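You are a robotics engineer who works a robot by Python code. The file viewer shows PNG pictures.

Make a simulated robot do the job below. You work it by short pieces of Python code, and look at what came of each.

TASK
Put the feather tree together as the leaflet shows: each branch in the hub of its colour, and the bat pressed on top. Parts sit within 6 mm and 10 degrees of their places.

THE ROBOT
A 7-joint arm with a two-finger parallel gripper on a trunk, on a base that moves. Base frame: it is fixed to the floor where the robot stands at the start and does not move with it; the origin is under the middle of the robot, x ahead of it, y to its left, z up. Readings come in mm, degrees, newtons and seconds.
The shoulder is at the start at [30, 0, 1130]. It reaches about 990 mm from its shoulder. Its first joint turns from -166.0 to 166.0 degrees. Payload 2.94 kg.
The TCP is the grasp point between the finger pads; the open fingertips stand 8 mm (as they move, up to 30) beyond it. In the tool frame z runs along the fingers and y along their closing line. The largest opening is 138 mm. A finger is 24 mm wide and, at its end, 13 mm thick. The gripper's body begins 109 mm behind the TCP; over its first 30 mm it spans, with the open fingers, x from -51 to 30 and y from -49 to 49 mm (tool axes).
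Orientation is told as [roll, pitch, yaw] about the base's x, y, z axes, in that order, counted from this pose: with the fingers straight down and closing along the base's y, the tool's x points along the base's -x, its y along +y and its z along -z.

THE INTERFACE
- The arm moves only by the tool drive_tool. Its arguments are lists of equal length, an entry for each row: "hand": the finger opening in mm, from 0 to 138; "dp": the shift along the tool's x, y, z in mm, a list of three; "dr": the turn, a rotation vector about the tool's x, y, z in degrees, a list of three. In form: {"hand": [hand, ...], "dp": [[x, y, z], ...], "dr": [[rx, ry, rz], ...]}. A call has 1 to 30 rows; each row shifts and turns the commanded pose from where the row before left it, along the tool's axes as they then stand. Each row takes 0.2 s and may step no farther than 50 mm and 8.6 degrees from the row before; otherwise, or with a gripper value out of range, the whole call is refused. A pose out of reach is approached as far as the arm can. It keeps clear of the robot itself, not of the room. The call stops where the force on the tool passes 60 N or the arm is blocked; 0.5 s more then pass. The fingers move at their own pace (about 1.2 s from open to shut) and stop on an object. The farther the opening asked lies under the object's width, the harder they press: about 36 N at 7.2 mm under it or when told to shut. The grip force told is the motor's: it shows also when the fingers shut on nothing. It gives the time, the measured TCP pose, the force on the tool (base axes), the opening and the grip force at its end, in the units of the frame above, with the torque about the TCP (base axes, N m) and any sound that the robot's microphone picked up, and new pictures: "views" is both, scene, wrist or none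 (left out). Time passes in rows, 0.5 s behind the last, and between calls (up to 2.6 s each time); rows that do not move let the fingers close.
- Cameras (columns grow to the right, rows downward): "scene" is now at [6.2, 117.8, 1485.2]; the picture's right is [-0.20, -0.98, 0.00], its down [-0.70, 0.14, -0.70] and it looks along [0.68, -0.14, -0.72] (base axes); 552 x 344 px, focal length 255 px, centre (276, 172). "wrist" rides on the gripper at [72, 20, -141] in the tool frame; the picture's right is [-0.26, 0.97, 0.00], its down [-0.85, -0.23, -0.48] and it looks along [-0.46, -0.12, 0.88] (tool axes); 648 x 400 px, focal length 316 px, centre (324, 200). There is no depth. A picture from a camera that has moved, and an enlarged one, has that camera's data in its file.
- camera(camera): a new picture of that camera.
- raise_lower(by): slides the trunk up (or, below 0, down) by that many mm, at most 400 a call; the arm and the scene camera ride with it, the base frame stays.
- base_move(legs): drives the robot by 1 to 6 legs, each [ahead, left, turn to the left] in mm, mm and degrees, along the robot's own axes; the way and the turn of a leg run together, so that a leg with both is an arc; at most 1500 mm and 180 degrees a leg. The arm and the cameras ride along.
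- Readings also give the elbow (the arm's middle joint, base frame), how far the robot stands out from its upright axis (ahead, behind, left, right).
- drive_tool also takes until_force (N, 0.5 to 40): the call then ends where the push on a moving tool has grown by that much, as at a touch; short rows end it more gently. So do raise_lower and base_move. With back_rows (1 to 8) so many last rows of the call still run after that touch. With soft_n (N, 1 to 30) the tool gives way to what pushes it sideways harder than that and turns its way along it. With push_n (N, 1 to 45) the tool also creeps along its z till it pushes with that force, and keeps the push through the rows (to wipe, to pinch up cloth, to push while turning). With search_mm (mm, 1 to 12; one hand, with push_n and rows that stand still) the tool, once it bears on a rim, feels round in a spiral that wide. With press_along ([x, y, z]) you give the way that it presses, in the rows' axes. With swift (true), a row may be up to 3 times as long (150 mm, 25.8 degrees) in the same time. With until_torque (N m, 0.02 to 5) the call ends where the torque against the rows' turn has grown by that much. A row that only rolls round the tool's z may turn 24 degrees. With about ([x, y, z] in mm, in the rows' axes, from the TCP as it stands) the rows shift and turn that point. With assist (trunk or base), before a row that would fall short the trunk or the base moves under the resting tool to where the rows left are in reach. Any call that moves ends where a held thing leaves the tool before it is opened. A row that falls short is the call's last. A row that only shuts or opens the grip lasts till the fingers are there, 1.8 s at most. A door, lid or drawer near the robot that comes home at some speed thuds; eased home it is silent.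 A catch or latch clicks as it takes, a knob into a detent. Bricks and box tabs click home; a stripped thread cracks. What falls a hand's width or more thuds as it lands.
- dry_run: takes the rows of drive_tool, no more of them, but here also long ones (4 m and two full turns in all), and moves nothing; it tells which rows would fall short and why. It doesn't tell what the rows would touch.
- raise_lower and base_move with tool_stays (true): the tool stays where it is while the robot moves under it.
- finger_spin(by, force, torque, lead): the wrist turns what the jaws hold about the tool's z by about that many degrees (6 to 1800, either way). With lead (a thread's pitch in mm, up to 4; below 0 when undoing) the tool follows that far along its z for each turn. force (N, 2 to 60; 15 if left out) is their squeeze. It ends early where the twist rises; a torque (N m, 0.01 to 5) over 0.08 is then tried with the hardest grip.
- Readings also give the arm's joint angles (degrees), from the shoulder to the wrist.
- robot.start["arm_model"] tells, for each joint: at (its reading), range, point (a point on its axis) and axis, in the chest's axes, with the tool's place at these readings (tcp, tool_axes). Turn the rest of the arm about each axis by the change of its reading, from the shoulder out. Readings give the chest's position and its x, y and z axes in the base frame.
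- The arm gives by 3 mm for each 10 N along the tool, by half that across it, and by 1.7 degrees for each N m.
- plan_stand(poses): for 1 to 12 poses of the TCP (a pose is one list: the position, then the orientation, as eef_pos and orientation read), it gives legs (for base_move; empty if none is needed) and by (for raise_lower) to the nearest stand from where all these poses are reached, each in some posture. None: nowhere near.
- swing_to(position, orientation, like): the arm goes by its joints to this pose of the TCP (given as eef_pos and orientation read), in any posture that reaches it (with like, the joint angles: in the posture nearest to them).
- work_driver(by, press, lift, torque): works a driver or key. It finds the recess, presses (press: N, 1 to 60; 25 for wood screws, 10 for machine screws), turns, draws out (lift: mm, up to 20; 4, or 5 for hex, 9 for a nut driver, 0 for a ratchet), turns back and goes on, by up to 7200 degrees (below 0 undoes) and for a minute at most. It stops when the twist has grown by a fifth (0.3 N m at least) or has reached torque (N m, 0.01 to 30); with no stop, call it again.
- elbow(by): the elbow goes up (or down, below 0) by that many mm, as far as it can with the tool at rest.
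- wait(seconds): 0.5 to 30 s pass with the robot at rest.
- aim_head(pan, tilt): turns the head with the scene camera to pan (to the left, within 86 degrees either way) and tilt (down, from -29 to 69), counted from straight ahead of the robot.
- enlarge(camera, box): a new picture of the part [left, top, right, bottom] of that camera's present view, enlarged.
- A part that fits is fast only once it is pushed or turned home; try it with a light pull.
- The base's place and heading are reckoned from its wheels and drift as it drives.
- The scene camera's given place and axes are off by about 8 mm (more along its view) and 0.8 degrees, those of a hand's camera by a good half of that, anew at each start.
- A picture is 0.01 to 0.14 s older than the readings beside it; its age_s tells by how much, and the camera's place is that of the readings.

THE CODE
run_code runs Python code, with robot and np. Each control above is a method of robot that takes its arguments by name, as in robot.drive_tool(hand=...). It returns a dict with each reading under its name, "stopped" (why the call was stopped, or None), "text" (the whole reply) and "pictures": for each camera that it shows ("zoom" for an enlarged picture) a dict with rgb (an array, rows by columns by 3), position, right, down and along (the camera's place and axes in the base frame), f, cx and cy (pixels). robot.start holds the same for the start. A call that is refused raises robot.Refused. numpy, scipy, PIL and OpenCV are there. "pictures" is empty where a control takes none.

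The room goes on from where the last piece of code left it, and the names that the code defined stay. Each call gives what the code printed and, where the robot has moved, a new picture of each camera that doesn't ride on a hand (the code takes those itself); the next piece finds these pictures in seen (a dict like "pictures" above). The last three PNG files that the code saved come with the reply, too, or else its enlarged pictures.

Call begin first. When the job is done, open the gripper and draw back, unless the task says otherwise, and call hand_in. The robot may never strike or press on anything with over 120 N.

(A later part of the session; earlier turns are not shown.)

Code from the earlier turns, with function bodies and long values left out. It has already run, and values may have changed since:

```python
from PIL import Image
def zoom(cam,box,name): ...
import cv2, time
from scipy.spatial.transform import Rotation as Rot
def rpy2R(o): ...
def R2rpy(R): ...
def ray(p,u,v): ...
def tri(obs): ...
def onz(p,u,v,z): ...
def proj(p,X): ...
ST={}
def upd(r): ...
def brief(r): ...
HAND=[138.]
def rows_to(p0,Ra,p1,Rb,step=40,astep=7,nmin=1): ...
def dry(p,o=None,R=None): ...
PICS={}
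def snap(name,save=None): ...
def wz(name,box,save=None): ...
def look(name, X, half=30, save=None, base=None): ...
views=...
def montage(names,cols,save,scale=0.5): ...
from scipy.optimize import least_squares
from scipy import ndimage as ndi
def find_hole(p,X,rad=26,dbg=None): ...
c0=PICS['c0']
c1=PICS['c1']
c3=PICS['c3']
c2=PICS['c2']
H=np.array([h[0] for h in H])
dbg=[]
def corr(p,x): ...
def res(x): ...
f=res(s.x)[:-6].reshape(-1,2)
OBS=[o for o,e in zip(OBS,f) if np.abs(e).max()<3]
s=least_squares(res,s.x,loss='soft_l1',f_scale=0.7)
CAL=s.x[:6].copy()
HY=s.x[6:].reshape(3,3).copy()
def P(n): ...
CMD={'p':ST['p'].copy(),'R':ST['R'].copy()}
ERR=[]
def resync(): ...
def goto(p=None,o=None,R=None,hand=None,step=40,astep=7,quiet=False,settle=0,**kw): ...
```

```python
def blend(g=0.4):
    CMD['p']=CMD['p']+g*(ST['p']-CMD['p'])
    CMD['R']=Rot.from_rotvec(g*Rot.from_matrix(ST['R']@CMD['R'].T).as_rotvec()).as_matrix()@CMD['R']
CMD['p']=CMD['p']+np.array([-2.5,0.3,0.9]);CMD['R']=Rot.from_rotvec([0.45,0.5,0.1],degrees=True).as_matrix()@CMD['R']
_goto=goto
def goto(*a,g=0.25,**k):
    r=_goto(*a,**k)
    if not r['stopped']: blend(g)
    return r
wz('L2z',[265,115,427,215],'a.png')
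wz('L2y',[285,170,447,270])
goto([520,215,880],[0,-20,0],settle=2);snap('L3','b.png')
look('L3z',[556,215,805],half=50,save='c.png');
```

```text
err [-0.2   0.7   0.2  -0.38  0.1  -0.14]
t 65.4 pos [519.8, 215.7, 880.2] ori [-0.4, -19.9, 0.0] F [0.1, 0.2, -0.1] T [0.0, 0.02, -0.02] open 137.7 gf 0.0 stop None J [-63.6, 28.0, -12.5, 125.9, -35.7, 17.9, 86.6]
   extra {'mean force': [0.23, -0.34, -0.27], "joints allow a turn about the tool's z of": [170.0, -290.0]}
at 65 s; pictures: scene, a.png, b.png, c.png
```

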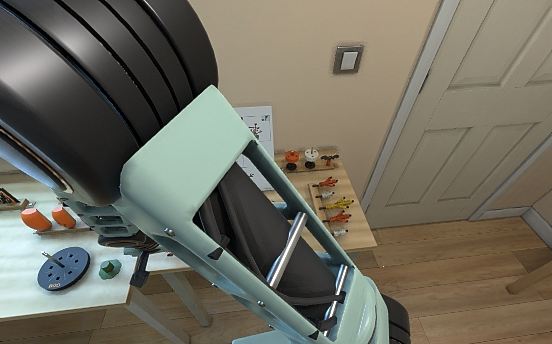

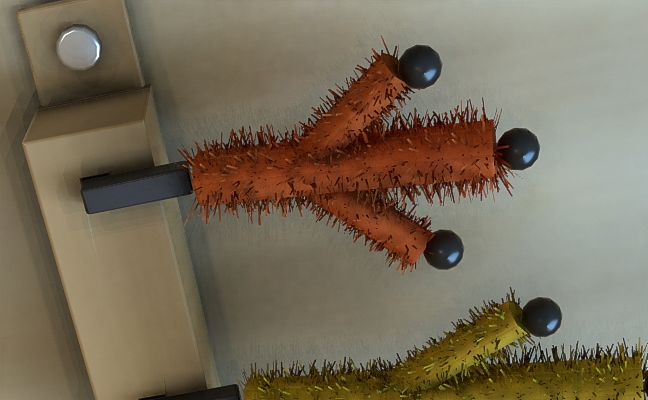

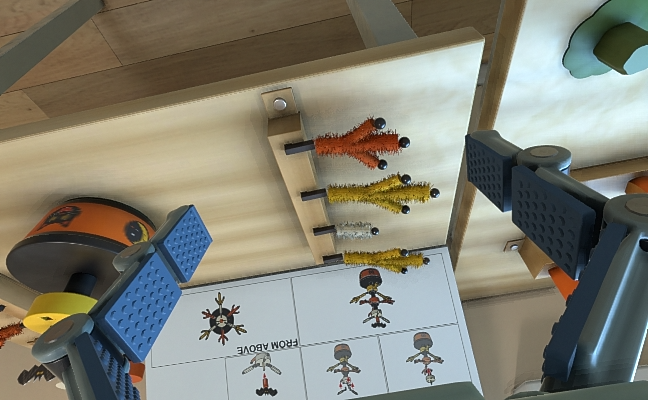

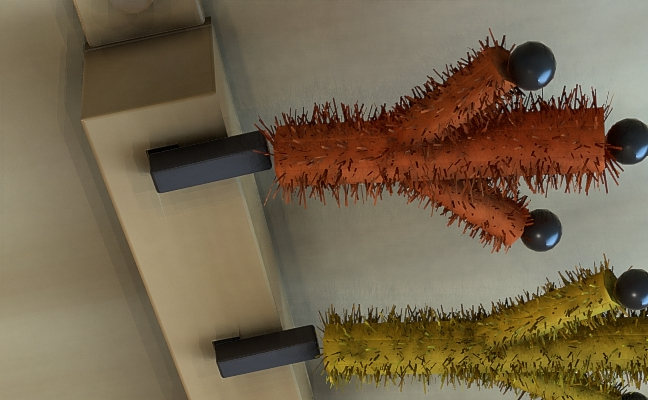

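```python
a,b=P('L2z'),P('L3z')
L0,L1,L2,L3=[P(n) for n in ('L0','L1','L2','L3')]
print('bead or',tri([(a,519,148),(b,629,141),(L1,443,180),(L0,452,39.5)]))
print('bead or s1',tri([(a,420,66),(b,532,66),(L0,430,17.5)]))
print('bead or s2',tri([(a,443,249),(b,541,230),(L1,415,166.5),(L0,431.5,68)]))
print('bead y1',tri([(L2,431,211.5),(L3,435,193),(L1,381.5,224),(L0,483,102.5)]))
print('bead w',tri([(L2,376,264.5),(L3,375,231.5),(L1,302.5,182),(L0,424,166)]))
print('bead y2',tri([(L2,435.5,306.5),(L3,427,261),(L1,258.5,252.5),(L0,478.5,209.5)]))
goto([560,215,930],[0,0,0],quiet=True)
goto([585,215,875],[0,0,85.5],settle=2);snap('L4','a.png')
look('L4o',[556,195,795],half=34,save='b.png');
look('L4y',[610,195,795],half=34,save='c.png');
```

```text
bead or (array([559.44, 268.18, 806.57]), [1.09, 1.42, 2.42, 1.99])
bead or s1 (array([540.66, 253.18, 800.91]), [0.87, 0.3, 0.61])
bead or s2 (array([577.52, 250.44, 804.15]), [1.14, 1.04, 2.13, 1.72])
bead y1 (array([616.27, 288.31, 811.81]), [1.35, 1.27, 2.25, 1.55])
bead w (array([666.85, 233.62, 802.  ]), [0.75, 1.48, 1.96, 1.87])
bead y2 (array([726.2 , 280.2 , 812.17]), [0.74, 0.8, 1.58, 1.27])
   err [-0.3  -0.8  -0.4   0.1  -0.01 -0.  ]
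t 69.6 pos [584.7, 214.2, 874.6] ori [0.0, -0.1, 85.5] F [0.2, -1.2, -0.2] T [-0.01, -0.04, 0.01] open 137.7 gf 0.1 stop None J [-15.1, 41.2, 29.9, 103.1, -28.5, 43.4, -25.3]
   extra {'mean force': [0.28, -0.08, 0.2], "joints allow a turn about the tool's z of": [270.0, -170.0]}
at 70 s; pictures: scene, a.png, b.png, c.png
```

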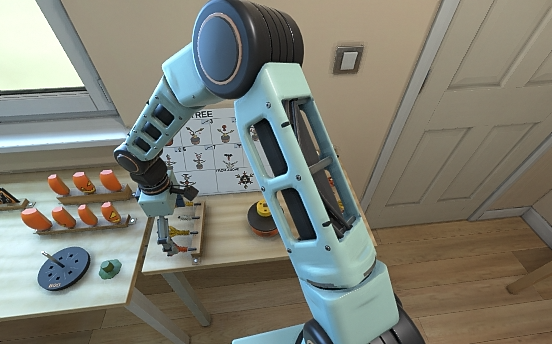

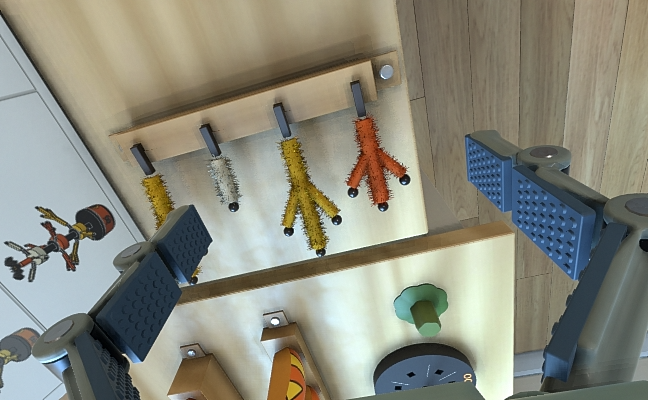

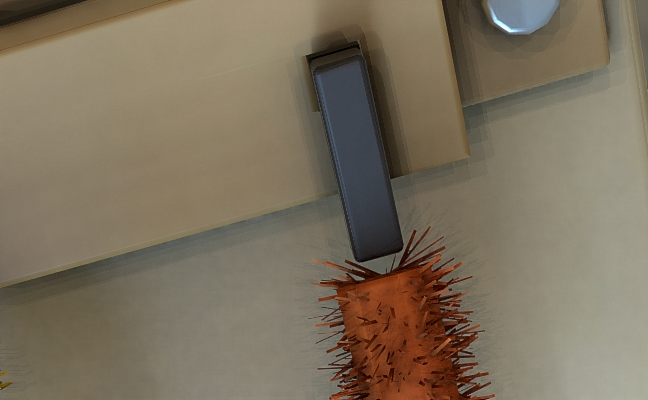

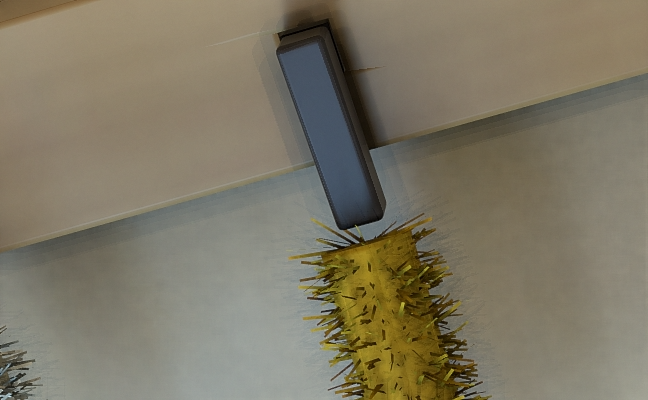

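```python
c=P('L4o');L4=P('L4')
for n,ob in [('rack outer corner',[(c,469,157),(b,215,93),(a,146,118)]),('rack inner corner',[(b,81,120),(a,22,143),(L4,372,60)]),
 ('hole near inner',[(c,357,40),(b,146,150),(a,80,177)]),
 ('heel near',[(c,362,56),(b,151,172),(a,82,190)]),('heel far',[(c,313,69),(b,157,193),(a,86,214)]),
 ('tip near',[(c,403,250),(b,268,147),(a,188,169)]),('tip far',[(c,356,262),(b,272,168),(a,192,193)]),
 ('screw',[(c,521,-2),(a,79,47),(L3,280,104.5)])]:
    print(n,tri(ob))
print('bead or',tri([(a,519,148),(b,629,141),(L4,383,207)]))
print('bead y1',tri([(L2,431,211.5),(L3,435,193),(L4,321,253)]))
Image.fromarray(cv2.resize(np.clip(PICS['L3z']['rgb'][110:230,130:330].astype(float)*2,0,255).astype(np.uint8),None,fx=4,fy=4,interpolation=cv2.INTER_CUBIC)).save('a.png')
```

```text
rack outer corner (array([540.78, 197.46, 785.11]), [0.38, 0.24, 0.27])
rack inner corner (array([538.14, 171.8 , 786.57]), [0.61, 0.82, 0.26])
hole near inner (array([549.42, 180.56, 784.94]), [0.39, 0.36, 0.6])
heel near (array([549.85, 181.41, 791.43]), [0.24, 0.39, 0.56])
heel far (array([555.26, 180.69, 791.28]), [0.46, 0.47, 0.73])
tip near (array([551.48, 203.82, 790.89]), [0.25, 0.47, 0.65])
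tip far (array([556.95, 203.19, 790.51]), [0.47, 0.47, 0.73])
screw (array([527.82, 185.68, 765.05]), [0.79, 0.86, 0.45])
bead or (array([558.9 , 267.99, 806.26]), [0.67, 0.79, 1.26])
bead y1 (array([615.19, 287.93, 812.31]), [0.97, 0.96, 1.54])
at 70 s; pictures: a.png
```

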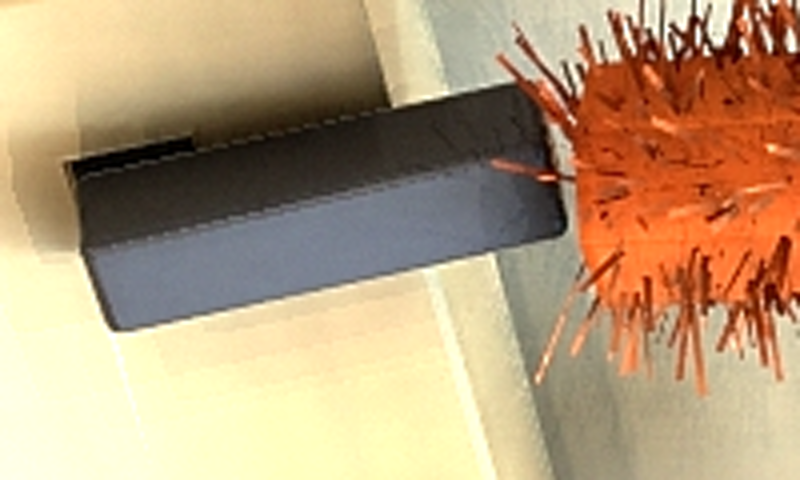

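```python
goto([560,150,1000],[0,0,45],quiet=True)
goto([500,0,1180],[0,0,0],hand=12,settle=5)
r=upd(robot.wait(seconds=0.5))
snap('F0')
wz('F0z',[270,130,390,204],'a.png')
p=robot.camera(camera='scene')['pictures']['scene']
c=proj(p,ST['p']+[0,0,-10]);print(c)
SZ=zoom('scene',[int(c[0]-46),int(c[1]-29),int(c[0]+46),int(c[1]+29)],'b.png');
print(ST['p'],ST['o'],ST['r']['opening'])
```

```text
err [ 0.3 -0.2  0.9 -0.2 -0.1  0.2]
t 75.1 pos [500.3, -0.2, 1180.9] ori [-0.2, -0.1, 0.2] F [0.2, -0.2, 0.6] T [-0.01, -0.01, 0.03] open 12.1 gf 0.0 stop None J [-45.2, -11.8, -24.3, 112.3, -5.2, 78.4, 22.3]
   extra {'mean force': [-0.15, -0.1, 0.28], "joints allow a turn about the tool's z of": [150.0, -250.0]}
[256.18 162.87]
[ 500.3   -0.2 1180.9] [-0.2 -0.1  0.3] 12.1
at 76 s; pictures: scene, a.png, b.png
```

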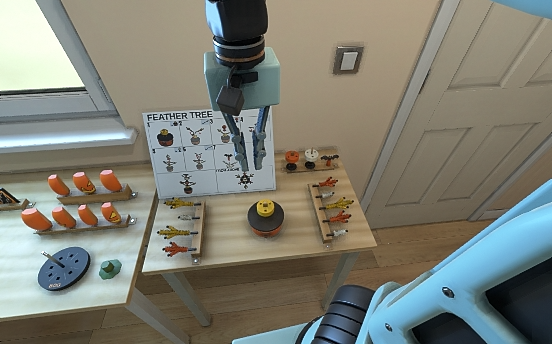

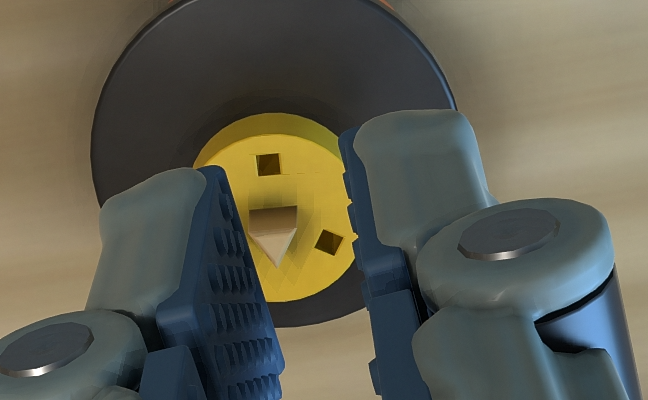

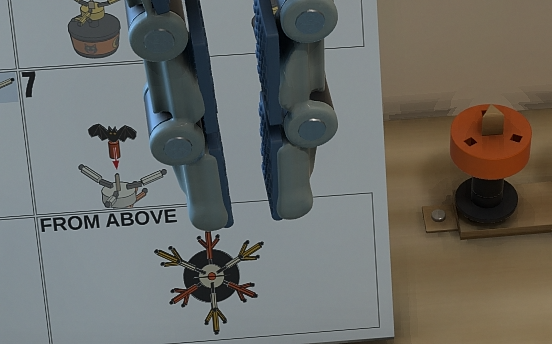

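```python
acc=[]
for n in ['c%d'%i for i in range(1,20)]:
    q=P(n);R=q['tR']
    acc.append(np.r_[R.T@(q['position']-q['tp']),R.T@q['right'],R.T@q['down'],R.T@q['along']])
acc=np.array(acc);print(acc.mean(0),acc.std(0)*100)
m=acc.mean(0);C=m[3:].reshape(3,3).T;U,_,Vt=np.linalg.svd(C);CT=U@Vt;CP=m[:3]
def T(n):
    q=dict(PICS[n]);q['position']=CP.copy();q['right'],q['down'],q['along']=CT.T;return q
def onplane(p,u,v,ax,val):
    o,d=ray(p,u,v);return o+d*(val-o[ax])/d[ax]
t=T('F0z')
for uv in [(223,169),(339,139),(285,370),(216,165)]:
    print(uv,[onplane(t,*uv,0,x) for x in (12,11,10,-11)],onplane(t,*uv,1,-6),onplane(t,*uv,1,6))
print(onplane(T('w0'),192,206,1,-69),onplane(T('w0'),211,240,1,-69),onplane(T('w0'),466,136,1,69),onplane(T('w0'),469,179,1,69))
```

```text
[  72.95   18.52 -134.79   -0.26    0.96    0.     -0.85   -0.23   -0.48   -0.46   -0.13    0.88] [134.61 108.1   77.68   0.12   0.03   0.14   0.05   0.13   0.08   0.08   0.13   0.04]
(223, 169) [array([12.  , -5.86, 27.82]), array([11.  , -6.26, 30.49]), array([10.  , -6.66, 33.16]), array([-11.  , -15.06,  89.19])] [11.65 -6.   28.76] [ 41.64   6.   -51.26]
(339, 139) [array([12.  ,  6.35, 27.91]), array([11.  ,  6.15, 30.58]), array([10.  ,  5.95, 33.25]), array([-11.  ,   1.75,  89.31])] [-49.79  -6.   192.86] [10.27  6.   32.54]
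(285, 370) [array([ 12.  ,   0.99, -18.3 ]), array([ 11.  ,   0.7 , -16.39]), array([ 10.  ,   0.42, -14.48]), array([-11.  ,  -5.63,  25.66])] [-12.3   -6.    28.15] [ 29.41   6.   -51.58]
(216, 165) [array([12.  , -6.67, 29.45]), array([11.  , -7.09, 32.15]), array([10.  , -7.5 , 34.84]), array([-11.  , -16.18,  91.43])] [13.63 -6.   25.06] [ 42.65   6.   -53.15]
[ 12.5 -69.    6.4] [-10.05 -69.     6.75] [13.57 69.    5.77] [-8.5  69.    5.14]
at 76 s; pictures: none, as the robot has not moved
```

```python
for i,n in enumerate(['c%d'%i for i in range(1,20)]):
    q=P(n);R=q['tR'];Cw=np.stack([q['right'],q['down'],q['along']],1)
    print(n,acc[i,:3]-CP,R@(acc[i,:3]-CP),Rot.from_matrix(Cw@(R@CT).T).as_rotvec(degrees=True),np.round(views[i][1]), PICS[n]['position']-PICS[n+'_f']['position'])
for k in range(4):
    r=robot.wait(seconds=0.5);q=robot.camera(camera='wrist')['pictures']['wrist'];print(r['eef_pos'],r['orientation'],q['position'],q['along']*100)
```

```text
c1 [1.41 0.44 0.68] [-1.41  0.44 -0.68] [ 0.02 -0.11 -0.02] [0 0 0] [0. 0. 0.]
c2 [ 1.73 -0.75  0.09] [-1.73 -0.76 -0.08] [ 0.08 -0.03 -0.15] [0 0 0] [0. 0. 0.]
c3 [-0.18  1.34  0.98] [ 0.17  1.34 -0.98] [ 0.06 -0.   -0.04] [0 0 0] [0. 0. 0.]
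c4 [ 1.77 -1.1  -1.15] [-1.78 -1.08  1.15] [ 0.02 -0.07  0.02] [0 0 0] [0. 0. 0.]
c5 [ 1.61  0.33 -0.99] [-1.37 -0.9   1.  ] [-0.01 -0.04  0.1 ] [ 0  0 45] [0. 0. 0.]
c6 [-2.79  1.43  0.68] [-1.42  2.79 -0.69] [-0.01  0.08  0.13] [ 0  0 90] [0. 0. 0.]
c7 [0.03 1.43 1.46] [-1.44 -0.03 -1.46] [-0.1  -0.08 -0.02] [ 0  0 90] [0. 0. 0.]
c8 [-1.9  -0.2  -0.36] [-1.21  1.48  0.35] [0.01 0.1  0.07] [  0   0 135] [0. 0. 0.]
c9 [-0.97  1.65 -0.07] [-0.48  1.85  0.08] [-0.08 -0.03  0.  ] [ 0  0 45] [0. 0. 0.]
c10 [0.08 0.16 1.03] [-0.35  0.16 -0.97] [-0.07  0.08 -0.07] [ 0 15  0] [0. 0. 0.]
c11 [ 1.17  0.22 -0.16] [-1.17  0.23 -0.15] [-0.06 -0.02  0.08] [  0 -15   0] [0. 0. 0.]
c12 [-1.57 -1.59  1.04] [-0.01 -2.24 -1.03] [ 0.03 -0.02  0.03] [  0   0 -45] [0. 0. 0.]
c13 [ 0.75 -1.3  -1.41] [-1.31  0.75  1.41] [0.03 0.13 0.06] [  0   0 -90] [0. 0. 0.]
c14 [-0.19  0.22 -0.31] [ 0.22 -0.19  0.31] [ 0.01  0.11 -0.  ] [  0   0 -90] [0. 0. 0.]
c15 [-0.76 -0.73 -0.55] [-1.06 -0.02  0.55] [-0.03 -0.03  0.01] [   0    0 -135] [0. 0. 0.]
c16 [-2.06 -0.45 -0.31] [-2.1   0.09  0.31] [ 0.02  0.05 -0.11] [   0    0 -170] [0. 0. 0.]
c17 [ 0.84 -2.16 -0.51] [-2.16  0.84  0.5 ] [ 0.07 -0.11 -0.  ] [  0   0 -90] [0. 0. 0.]
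c18 [-0.18 -0.24  0.12] [ 0.18 -0.2  -0.17] [ 0.16  0.05 -0.04] [15  0  0] [0. 0. 0.]
c19 [ 1.19  1.3  -0.24] [-1.19  1.32 -0.09] [-0.12 -0.02 -0.03] [-15   0   0] [0. 0. 0.]
[500.3, -0.2, 1180.9] [-0.2, -0.1, 0.3] [ 426.4   21.  1321.6] [ 46.26 -12.6  -87.76]
[500.3, -0.2, 1180.9] [-0.2, -0.1, 0.2] [ 426.4   21.  1321.6] [ 46.26 -12.6  -87.76]
[500.3, -0.2, 1180.9] [-0.2, -0.1, 0.2] [ 426.4   21.  1321.6] [ 46.26 -12.6  -87.76]
[500.3, -0.2, 1180.9] [-0.2, -0.1, 0.3] [ 426.4   21.  1321.6] [ 46.26 -12.6  -87.76]
at 78 s; pictures: scene
```

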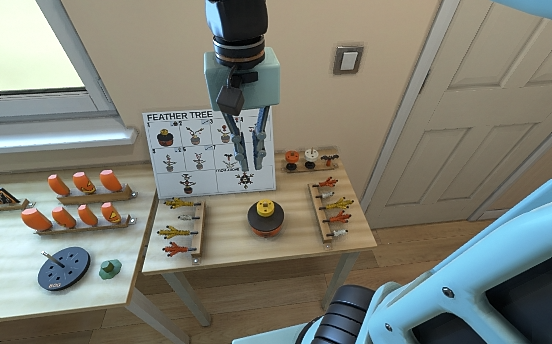

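```python
names=['c%d'%i for i in range(1,20)]
A=np.vstack([np.hstack([np.eye(3),P(n)['tR'].T]) for n in names]);y=acc[:,:3].ravel()
A=np.vstack([A,np.hstack([np.zeros((3,3)),np.eye(3)*0.5])]);y=np.r_[y,0,0,0]
sol=np.linalg.lstsq(A,y,rcond=None)[0];print(sol,np.std(A@sol-y))
def fromtool(n,cp,ct,tp=None,tR=None):
    q=dict(PICS[n]);R=q['tR'] if tR is None else tR;t=q['tp'] if tp is None else tp
    q['position']=t+R@cp;q['right'],q['down'],q['along']=(R@ct).T;return q
def res2(x):
    out=[];ct=CT@Rot.from_rotvec(x[3:6],degrees=True).as_matrix()
    for n,k,u,v in OBS:
        if n=='c0':continue
        q=fromtool(n,CP+x[:3],ct);X=x[6+3*k:9+3*k]
        out+=list((proj(q,X)-[u+.5,v+.5])*np.linalg.norm(X-q['position'])/q['f'])
    return np.array(out+list(x[:3]*0.3)+list(x[3:6]*2))
s2=least_squares(res2,np.r_[np.zeros(6),HY.ravel()])
print(s2.x[:6],s2.x[6:].reshape(3,3).mean(0),np.std(s2.fun), 'cam-based',np.std(s.fun))
print(np.array(ERR))
```

```text
[  72.45   18.41 -136.     -1.21    0.36   -1.21] 0.8307598867462753
[-0.5  -1.1  -1.86  0.22  0.13  0.42] [613.02 -38.44 865.58] 0.5477073990195843 cam-based 0.5429831334756217
[[-1.9   1.    0.4   0.4   0.6  -0.1 ]
 [-2.6   0.6   0.7   0.56  0.66  0.4 ]
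 [-2.7  -0.2   1.3   0.4   0.3  -0.  ]
 [-0.2   0.7   0.2  -0.38  0.1  -0.14]
 [-1.7  -1.   -0.4  -0.2   0.3   0.1 ]
 [-0.3  -0.8  -0.4   0.1  -0.01 -0.  ]
 [ 0.2   0.3   0.9  -0.   -0.28 -0.2 ]
 [ 0.3  -0.2   0.9  -0.2  -0.1   0.2 ]]
at 78 s; pictures: none, as the robot has not moved
```

```python
CPN=np.array([72.,20,-141])
# nominal camera in tool, from reported camera poses
acc0=[]
for n in names:
    q=PICS[n];R=q['tR'];acc0.append(np.r_[R.T@(q['position']-q['tp']),R.T@q['right'],R.T@q['down'],R.T@q['along']])
acc0=np.array(acc0);y=np.r_[acc0[:,:3].ravel(),0,0,0];sol0=np.linalg.lstsq(A,y,rcond=None)[0];print(sol0)
C=acc0.mean(0)[3:].reshape(3,3).T;U,_,Vt=np.linalg.svd(C);CTN=U@Vt
BOFF=np.linalg.lstsq(np.vstack([np.eye(3)]*len(names)),np.concatenate([PICS[n]['position']-PICS[n]['tp']-PICS[n]['tR']@CPN for n in names]),rcond=None)[0];print(BOFF)
def fused(q):
    Cw=np.stack([q['right'],q['down'],q['along']],1);U,_,Vt=np.linalg.svd(Cw);Rc=U@Vt@CTN.T
    R=Rot.from_rotvec(0.5*Rot.from_matrix(Rc@q['tR'].T).as_rotvec()).as_matrix()@q['tR']
    tc=q['position']-BOFF-R@CPN
    return 0.5*(tc+q['tp']),R
def res3(x):
    out=[];ct=CTN@Rot.from_rotvec(x[3:6],degrees=True).as_matrix();cp=CPN+x[:3]
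    for n,k,u,v in OBS:
        if n=='c0':continue
        q=fromtool(n,cp,ct,*fused(PICS[n]));X=x[6+3*k:9+3*k]
        out+=list((proj(q,X)-[u+.5,v+.5])*np.linalg.norm(X-q['position'])/q['f'])
    q=fromtool('F0z',cp,ct,np.zeros(3),np.eye(3))
    a_=onplane(q,223,169,0,12);b_=onplane(q,339,139,0,12)
    out+=[(a_[1]+b_[1])*3]
    return np.array(out+list(x[:3]*0.2)+list(x[3:6]*1.4))
s3=least_squares(res3,np.r_[np.zeros(6),HY.ravel()])
print(s3.x[:6],s3.x[6:].reshape(3,3),np.std(s3.fun))
CP=CPN+s3.x[:3];CT=CTN@Rot.from_rotvec(s3.x[3:6],degrees=True).as_matrix();HY=s3.x[6:].reshape(3,3).copy()
def W(n): return fromtool(n,CP,CT,*fused(PICS[n]))
t=T('F0z')
for uv in [(223,169),(339,139),(285,370)]:
    print(uv,[onplane(t,*uv,0,x) for x in (12,-12)],onplane(t,*uv,1,-6),onplane(t,*uv,1,6))
a,b,c=W('L2z'),W('L3z'),W('L4o');L0,L1,L2,L3,L4=[W('L%d'%i) for i in range(5)]
print('bead or',tri([(a,519,148),(b,629,141),(L1,443,180),(L0,452,39.5),(L4,383,207)]))
print('bead y1',tri([(L2,431,211.5),(L3,435,193),(L1,381.5,224),(L0,483,102.5),(L4,321,253)]))
for n,ob in [('rack outer corner',[(c,469,157),(b,215,93),(a,146,118)]),
 ('hole near inner',[(c,357,40),(b,146,150),(a,80,177)]),
 ('heel near',[(c,362,56),(b,151,172),(a,82,190)]),('heel far',[(c,313,69),(b,157,193),(a,86,214)]),
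 ('tip near',[(c,403,250),(b,268,147),(a,188,169)]),('tip far',[(c,356,262),(b,272,168),(a,192,193)])]:
    print(n,tri(ob))
print(CP,HY.mean(0))
```

```text
[  72.74   19.63 -142.85   -1.21    0.36   -1.24]
[-1.54  0.24  0.58]
[ 0.15 -2.77  5.04 -0.22  0.08  0.3 ] [[596.34 -35.65 865.33]
 [619.15 -54.23 865.19]
 [623.89 -25.24 865.34]] 0.38850633879346586
(223, 169) [array([12.  , -6.02, 25.7 ]), array([-12.  , -15.3 ,  90.21])] [12.05 -6.   25.58] [ 43.09   6.   -57.86]
(339, 139) [array([12.  ,  6.1 , 25.64]), array([-12.  ,   1.66,  90.11])] [-53.39  -6.   201.3 ] [11.45  6.   27.11]
(285, 370) [array([ 12. ,   0.5, -20.3]), array([-12.  ,  -6.18,  25.85])] [-11.36  -6.    24.61] [ 31.78   6.   -58.32]
bead or (array([560.47, 268.68, 807.08]), [1.07, 1.22, 1.62, 1.21, 0.29])
bead y1 (array([617.45, 288.73, 812.56]), [1.38, 1.03, 1.18, 0.95, 0.48])
rack outer corner (array([541.8 , 197.53, 784.92]), [0.2, 0.14, 0.17])
hole near inner (array([550.44, 180.52, 784.71]), [0.23, 0.33, 0.5])
heel near (array([550.89, 181.35, 791.27]), [0.14, 0.36, 0.47])
heel far (array([556.33, 180.62, 791.1 ]), [0.32, 0.43, 0.64])
tip near (array([552.6 , 203.88, 790.76]), [0.11, 0.49, 0.58])
tip far (array([558.09, 203.24, 790.38]), [0.28, 0.46, 0.66])
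[  72.15   17.23 -135.96] [613.12 -38.37 865.29]
at 78 s; pictures: none, as the robot has not moved
```

```python
goto([580,-150,1020],[0,0,-45],hand=138,quiet=True)
goto([570,-245,885],[0,0,-94.5],settle=2);upd(robot.wait(seconds=0.5));snap('R0','a.png')
for i,x in enumerate((525,573,620)): look('R0_%d'%i,[x,-225-(x-525)*0.08,790],half=34)
goto([680,-255,885],[0,0,-94.5],settle=2);upd(robot.wait(seconds=0.5));snap('R1','b.png')
for i,x in enumerate((620,668,716)): look('R1_%d'%(i+2),[x,-225-(x-525)*0.08,790],half=34)
montage(['R0_0','R0_1','R0_2','R1_2','R1_3','R1_4'],3,'c.png',0.7)
```

```text
err [-0.3   1.4   0.5  -0.01 -0.1  -0.1 ]
t 81.8 pos [569.7, -243.6, 885.5] ori [0.1, 0.0, -94.6] F [-0.9, 0.0, -0.4] T [0.0, 0.0, -0.01] open 137.6 gf 0.1 stop None J [-12.6, 33.6, -42.0, 121.6, 37.0, 38.0, 39.9]
   extra {'mean force': [0.17, -0.44, -0.76], "joints allow a turn about the tool's z of": [160.0, -300.0]}
   err [-0.3  -0.9   0.7   0.12  0.19  0.  ]
t 83.5 pos [679.7, -255.9, 885.7] ori [-0.2, 0.1, -94.5] F [-1.0, -1.1, 0.4] T [0.0, 0.0, 0.02] open 137.6 gf 0.0 stop None J [-9.5, 45.5, -39.7, 98.8, 36.7, 49.5, 48.1]
   extra {'mean force': [0.89, 0.29, -0.06], "joints allow a turn about the tool's z of": [140.0, -290.0]}
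at 84 s; pictures: scene, a.png, b.png, c.png
```

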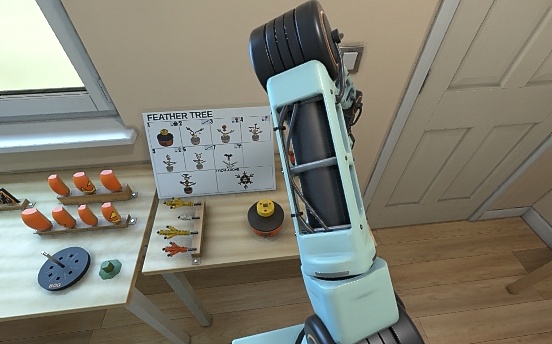

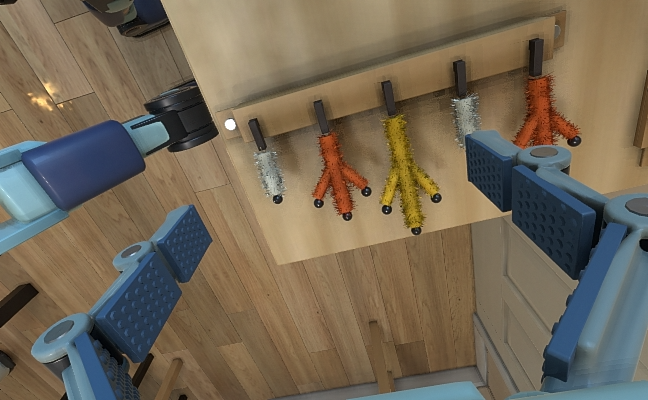

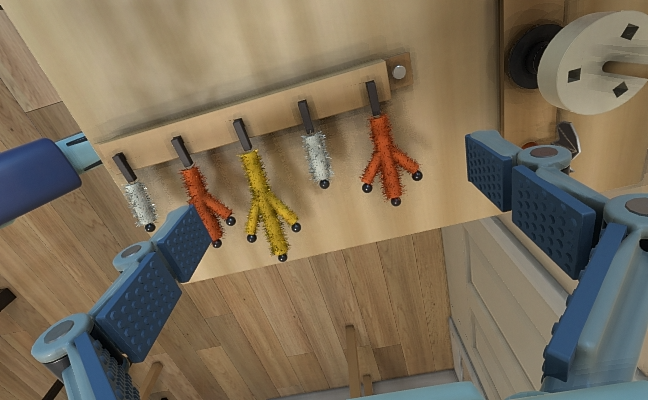

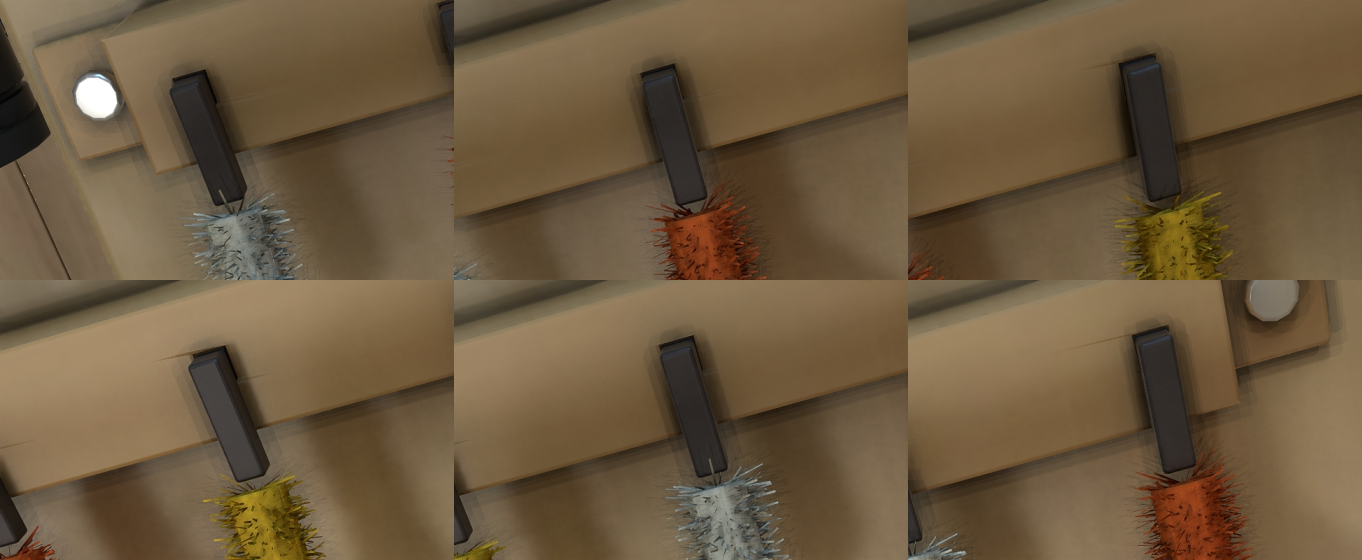

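```python
def box_pts(x0,x1,y0,y1,z0,z1): return np.array([[x,y,z] for x in (x0,x1) for y in (y0,y1) for z in (z0,z1)],float)
def Rz(a): return Rot.from_euler('z',a,degrees=True).as_matrix()
def sample(im,uv): return ndi.map_coordinates(im,[uv[:,1]-.5,uv[:,0]-.5],order=1,mode='nearest')
from scipy.spatial import ConvexHull
from scipy.optimize import minimize
def sil_score(im,uv,w=2.0,n=25):
    h=uv[ConvexHull(uv).vertices];c=h.mean(0);tot=0
    for i in range(len(h)):
        a_,b_=h[i],h[(i+1)%len(h)];L=np.linalg.norm(b_-a_)
        if L<3: continue
        nn=np.array([b_[1]-a_[1],a_[0]-b_[0]])/L
        if nn@(a_-c)<0: nn=-nn
        pts=a_+(b_-a_)*np.linspace(.1,.9,n)[:,None]
        tot+=L*np.mean(sample(im,pts+w*nn)-sample(im,pts-w*nn))
    return tot
def draw(im,uv,col=(0,255,0),closed=True):
    cv2.polylines(im,[np.round((uv-.5)*16).astype(np.int32)],closed,col,1,cv2.LINE_AA,4)
def hull(uv): return uv[ConvexHull(uv).vertices]
BAR=box_pts(-3,20,-2.9,2.9,-5.6,0)
def fit_bar(n,xy,yaw,z=791):
    p=W(n);g=p['rgb'][:,:,0].astype(float)
    f=lambda x:proj(p,BAR@Rz(x[2]).T+[x[0],x[1],z])
    x=np.array([xy[0],xy[1],yaw],float)
    im=ndi.gaussian_filter(g,5)
    best=max(((sil_score(im,f(x+[dx,dy,0]),6,8),dx,dy) for dx in np.arange(-6,6.1,1) for dy in np.arange(-6,6.1,1)))
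    x+= [best[1],best[2],0]
    for sg,w in ((3,4),(1.2,2)):
        im=ndi.gaussian_filter(g,sg)
        x=minimize(lambda x:-sil_score(im,f(x),w),x,method='Nelder-Mead',options={'initial_simplex':x+np.vstack([np.zeros(3),np.diag([.5,.5,1.5])])}).x
    o=p['rgb'].copy();draw(o,hull(f(x)));return x,o
out=[]
for n,uv,fr in [('R0_0',(254,123),'R0'),('R0_1',(318,104),'R0'),('R0_2',(387,85),'R0'),('R1_2',(238,123),'R1'),('R1_3',(303,104),'R1'),('R1_4',(371,85),'R1'),('L4o',(356,85),'L4'),('L4y',(279,109),'L4')]:
    X=onz(W(fr),*uv,791);x,o=fit_bar(n,X,-94.5 if n[0]=='R' else 85.5);out.append(o);print(n,X,x)
montage(out,3,'a.png',0.7)
```

```text
R0_0 [ 524.09 -213.85  791.  ] [ 522.68 -214.96  -94.95]
R0_1 [ 572.92 -217.1   791.  ] [ 571.91 -221.69  -93.1 ]
R0_2 [ 622.43 -221.36  791.  ] [ 622.1  -222.37 -101.96]
R1_2 [ 622.71 -221.54  791.  ] [ 621.59 -222.97  -94.82]
R1_3 [ 672.43 -225.18  791.  ] [ 670.92 -226.74  -93.07]
R1_4 [ 721.45 -229.33  791.  ] [ 722.03 -230.91  -95.19]
L4o [553.4  182.22 791.  ] [552.73 183.94  82.28]
L4y [607.62 179.15 791.  ] [608.53 179.49  85.41]
at 84 s; pictures: a.png
```

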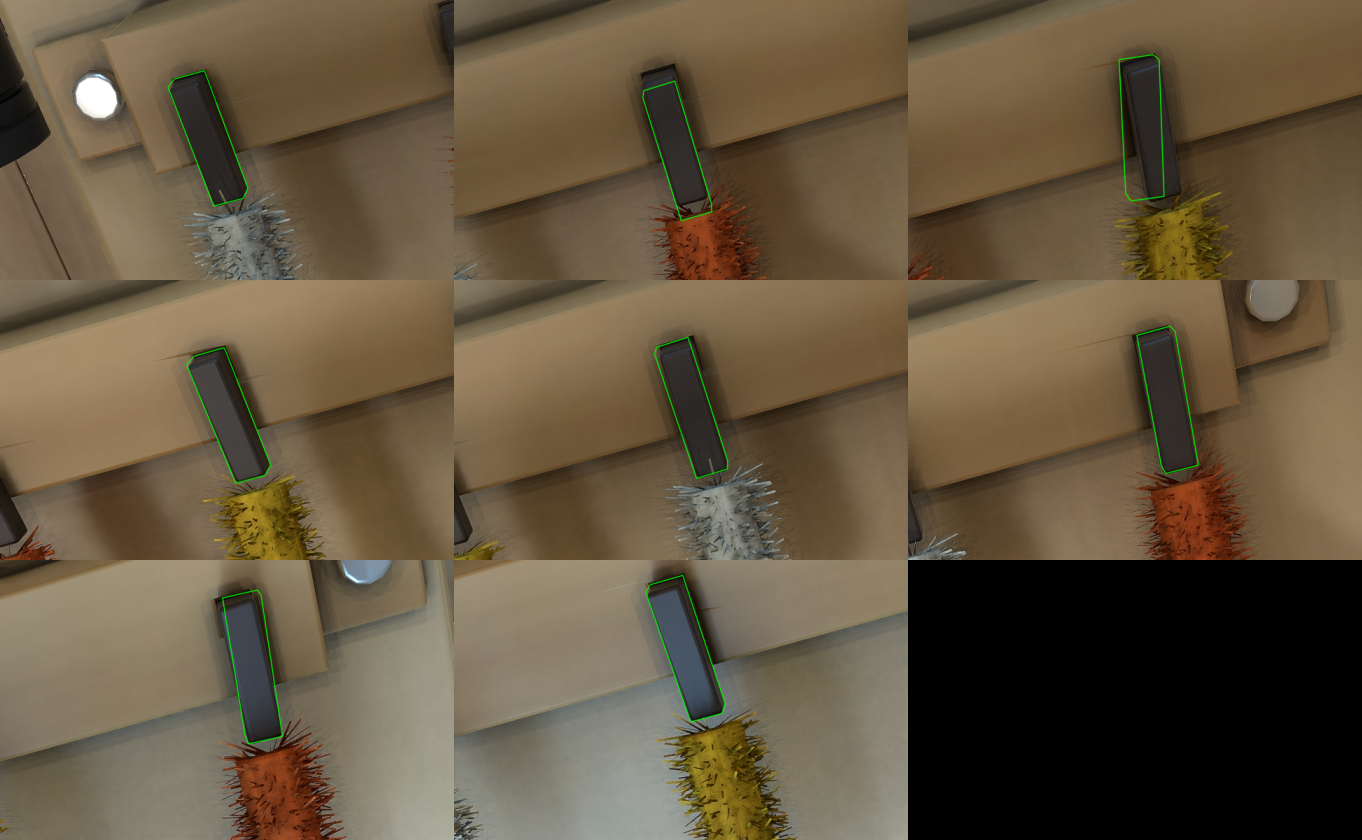

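```python
PEG={'Rw1':(522.5,-214.9,-94.5),'Ro1':(572.2,-218.8,-94.5),'Ry':(622,-222.8,-94.5),'Rw2':(671.8,-226.8,-94.5),'Ro2':(721.7,-230.8,-94.5),
     'Lo':(553.2,183.9,85.5),'Ly1':(608.3,179.5,85.5),'Lw':(663.2,175.2,85.5),'Ly2':(718,170.8,85.5)}
def u(a): return np.array([np.cos(np.radians(a)),np.sin(np.radians(a)),0])
x,y,a=PEG['Ry'];G=np.array([x,y,806.])+32*u(a)
goto(G+[0,0,50],[0,0,a],hand=30,settle=3,quiet=True)
goto(G+[0,0,22],[0,0,a],step=15,settle=2);upd(robot.wait(seconds=0.5))
snap('g_f','a.png')
p=wz('g',[255,85,395,171])
im=p['rgb'].copy();t=T('g')
zb=CMD['p'][2]-791
draw(im,proj(t,np.array([[35,0,zb],[12,0,zb]])),closed=False)
draw(im,hull(proj(t,box_pts(12,35,-2.9,2.9,zb,zb+5.6))))
Image.fromarray(im).save('b.png')
```

```text
err [-0.39 -0.2  -0.2   0.01  0.1  -0.1 ]
t 86.3 pos [619.1, -254.9, 827.8] ori [-0.1, 0.0, -94.6] F [-0.4, 0.3, 0.0] T [-0.04, 0.03, -0.01] open 29.9 gf 0.0 stop None J [-6.8, 45.2, -35.4, 111.4, 42.7, 37.3, 38.5]
   extra {'mean force': [0.06, 0.08, -0.19], "joints allow a turn about the tool's z of": [150.0, -300.0]}
at 87 s; pictures: scene, a.png, b.png
```

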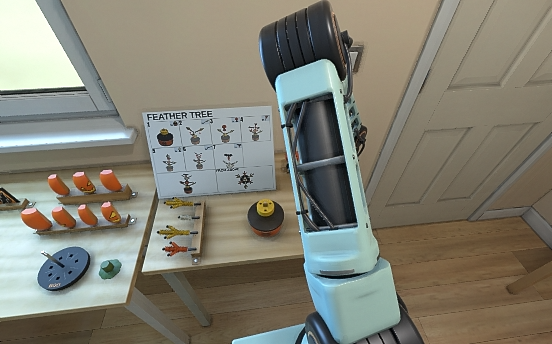

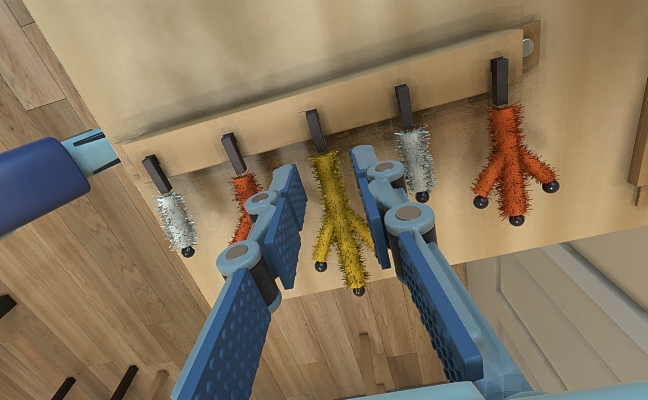

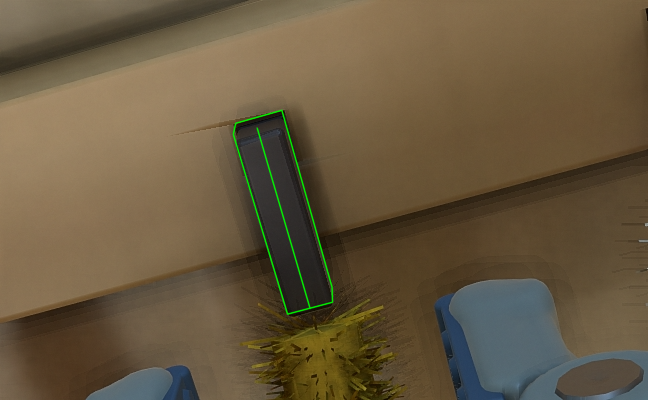

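```python
r=goto(G,[0,0,a],step=8,settle=1)
def grip(h,n=4):
    HAND[0]=float(h)
    r=upd(robot.drive_tool(hand=[HAND[0]]*n,dp=[[0,0,0]]*n,dr=[[0,0,0]]*n));brief(r);return r
grip(16,2)
grip(4,5)
snap('g2_f','a.png');wz('g2',[255,85,395,171],'b.png');
```

```text
err [ 0.81  0.2  -0.6   0.11  0.09 -0.1 ]
t 87.8 pos [620.3, -254.5, 805.4] ori [-0.1, 0.1, -94.6] F [-0.1, 0.3, 0.5] T [-0.02, -0.03, 0.01] open 29.9 gf 0.0 stop None J [-5.1, 47.5, -33.1, 111.0, 44.6, 35.1, 37.1]
   extra {"joints allow a turn about the tool's z of": [150.0, -300.0]}
t 88.5 pos [620.2, -254.5, 805.4] ori [-0.1, 0.1, -94.6] F [-0.2, 0.6, -0.9] T [-0.01, 0.02, 0.0] open 16.1 gf 0.0 stop None J [-5.1, 47.5, -33.1, 111.0, 44.6, 35.1, 37.1]
   extra {'mean force': [-0.21, -0.05, -0.19], "joints allow a turn about the tool's z of": [150.0, -300.0]}
t 90.1 pos [620.3, -254.5, 805.0] ori [-0.1, 0.0, -94.6] F [-0.1, -0.1, -0.1] T [0.0, 0.0, -0.01] open 6.9 gf 18.1 stop None J [-5.2, 47.6, -33.1, 111.0, 44.6, 35.0, 37.1]
   extra {'mean force': [-0.14, 0.08, 0.15], "joints allow a turn about the tool's z of": [150.0, -300.0]}
at 90 s; pictures: scene, a.png, b.png
```

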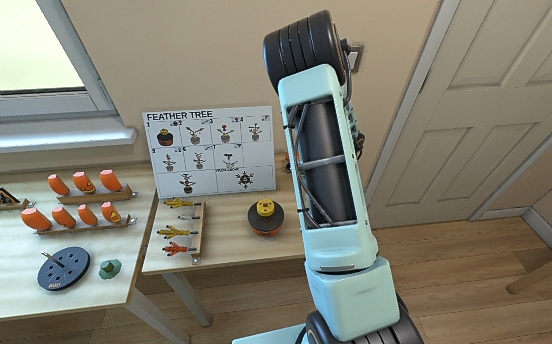

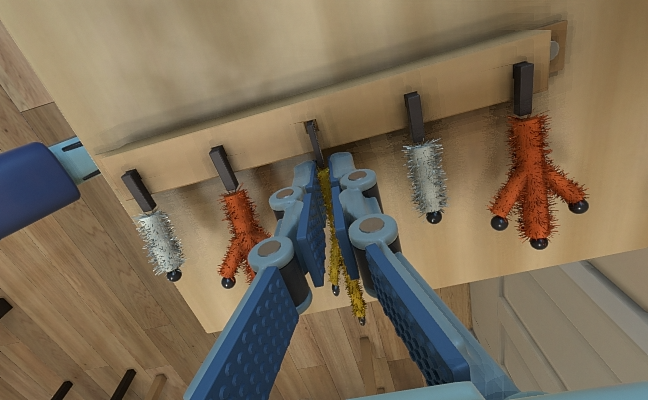

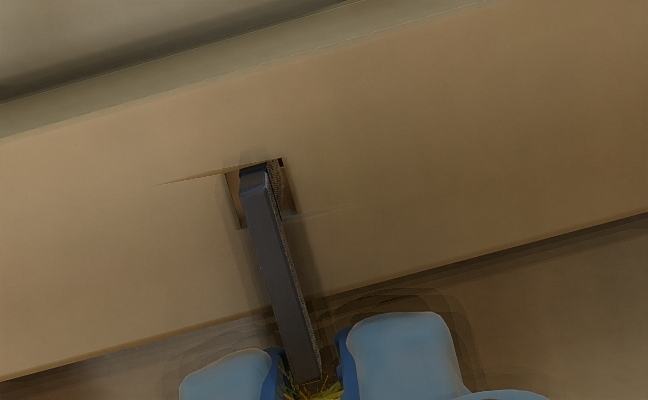

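```python
grip(20,4)
snap('g3_f','a.png');wz('g3',[255,85,395,171],'b.png');
```

```text
t 91.3 pos [620.3, -254.5, 805.0] ori [-0.1, 0.0, -94.6] F [-0.8, 1.0, 0.2] T [-0.04, -0.02, 0.02] open 19.8 gf 0.1 stop None J [-5.2, 47.6, -33.1, 111.0, 44.6, 35.0, 37.1]
   extra {'mean force': [0.02, 0.01, 0.01], "joints allow a turn about the tool's z of": [150.0, -300.0]}
at 91 s; pictures: scene, a.png, b.png
```

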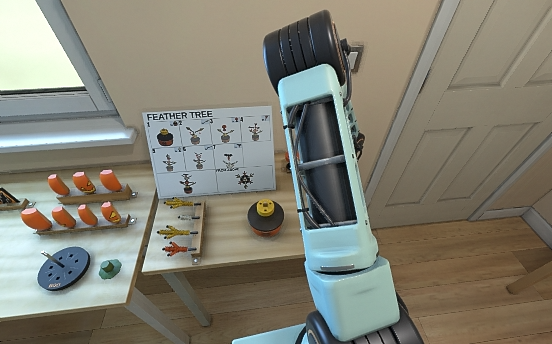

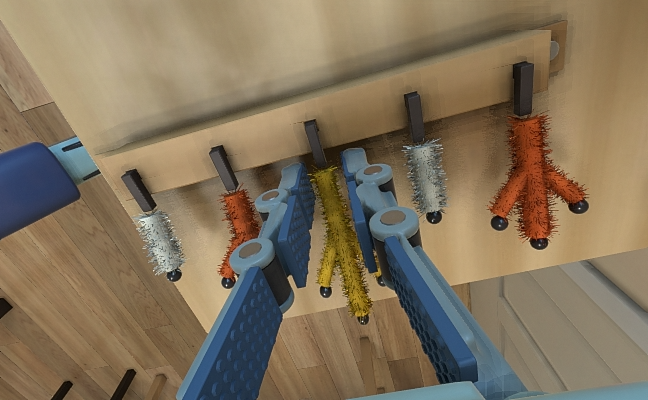

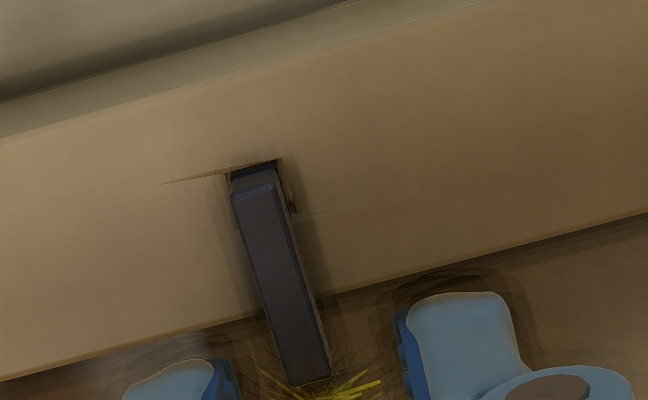

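```python
grip(1.5,5)
for dz in (3,5,8,14):
    r=goto(CMD['p']+[0,0,dz],step=3,settle=2,g=0.1)
    if np.linalg.norm(r['mean force'])>8: break
snap('g4_f','a.png');wz('g4',[255,85,395,171],'b.png');
```

```text
t 92.9 pos [618.2, -254.7, 805.3] ori [-0.1, 0.0, -94.6] F [-0.3, -0.2, -0.1] T [0.04, 0.02, 0.0] open 6.2 gf 34.6 stop None J [-5.2, 47.6, -33.1, 111.0, 44.6, 35.0, 37.1]
   extra {'mean force': [-0.25, 0.32, 0.02], "joints allow a turn about the tool's z of": [150.0, -300.0]}
   err [-0.49  0.75 -1.15 -0.02  0.08 -0.07]
t 93.6 pos [619.2, -253.9, 807.7] ori [-0.1, 0.0, -94.6] F [0.0, 0.9, 0.2] T [0.02, 0.02, -0.04] open 6.2 gf 34.5 stop None J [-5.4, 47.2, -33.4, 111.1, 44.3, 35.3, 37.3]
   extra {'mean force': [-0.2, -0.06, -0.39], "joints allow a turn about the tool's z of": [150.0, -300.0]}
   err [-0.34  0.68  0.66 -0.02  0.07 -0.07]
t 94.5 pos [619.3, -253.9, 814.4] ori [-0.1, 0.0, -94.6] F [0.3, 0.3, 0.0] T [-0.03, -0.03, 0.01] open 6.2 gf 34.9 stop None J [-5.7, 46.7, -33.9, 111.1, 43.8, 35.8, 37.7]
   extra {'mean force': [0.3, -0.45, 0.13], "joints allow a turn about the tool's z of": [150.0, -300.0]}
   err [ 0.09  1.21  1.5  -0.02  0.06  0.04]
t 95.6 pos [619.7, -253.3, 823.3] ori [-0.1, 0.0, -94.5] F [-0.7, -0.2, -0.1] T [-0.03, 0.02, 0.02] open 6.2 gf 34.7 stop None J [-6.3, 45.8, -34.6, 111.3, 43.0, 36.7, 38.4]
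   extra {'mean force': [-0.36, -0.27, 0.11], "joints allow a turn about the tool's z of": [150.0, -300.0]}
   err [-0.92 -0.41 -0.55 -0.01  0.06  0.04]
t 97.1 pos [618.7, -254.8, 835.4] ori [-0.1, 0.0, -94.5] F [-0.4, 0.4, 0.2] T [0.02, 0.01, 0.05] open 6.2 gf 34.6 stop None J [-7.2, 44.2, -36.0, 111.4, 41.6, 38.1, 39.4]
   extra {'mean force': [0.23, 0.16, -0.13], "joints allow a turn about the tool's z of": [150.0, -300.0]}
at 97 s; pictures: scene, a.png, b.png
```

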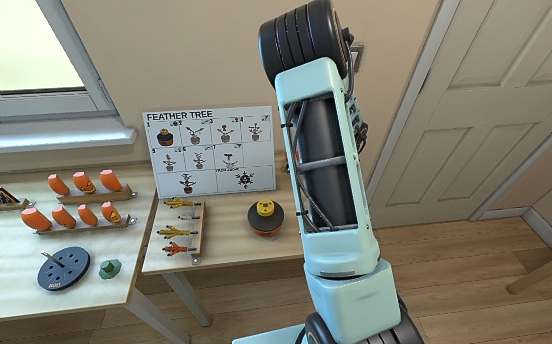

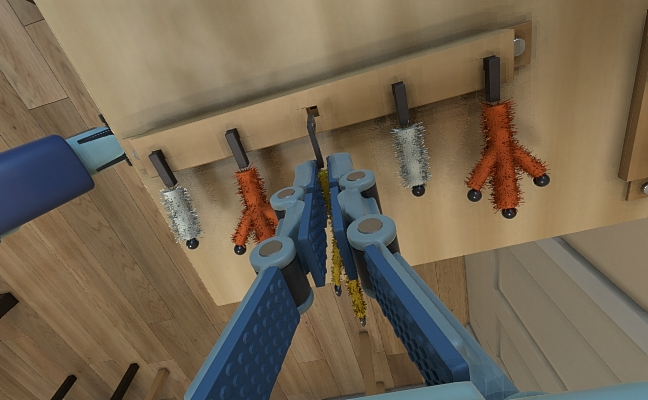

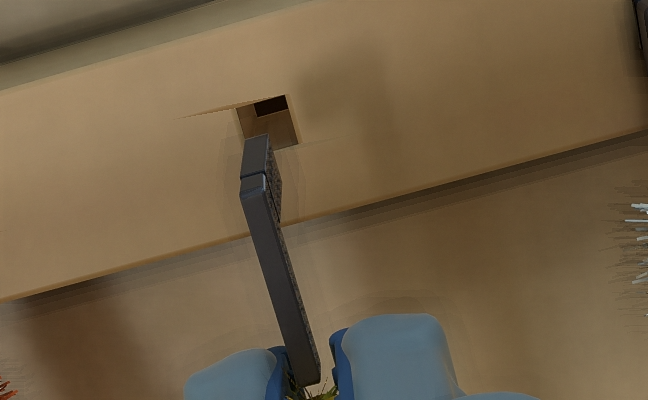

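```python
goto(CMD['p']+[0,0,150],quiet=True,g=0.1)
goto([520,-40,1180],[0,0,-100],settle=2,g=0.1);upd(robot.wait(seconds=0.5))
p=robot.camera(camera='scene')['pictures']['scene']
c=proj(p,ST['p']+[0,10,-20]);print(c)
SZ=zoom('scene',[int(c[0]-46),int(c[1]-29),int(c[0]+46),int(c[1]+29)],'a.png');
snap('h_f');wz('h',[262,100,370,167],'b.png');
```

```text
err [-0.2  0.2  0.5  0.   0.   0.1]
t 100.8 pos [519.8, -39.8, 1180.5] ori [0.0, 0.0, -99.9] F [-0.3, 0.3, -0.3] T [0.0, -0.03, 0.0] open 6.2 gf 35.1 stop None J [-56.7, -12.3, -40.8, 110.7, -8.2, 78.8, 118.1]
   extra {'mean force': [-0.51, 0.19, 0.57], "joints allow a turn about the tool's z of": [60.0, -340.0]}
[270.64 157.35]
at 101 s; pictures: scene, a.png, b.png
```

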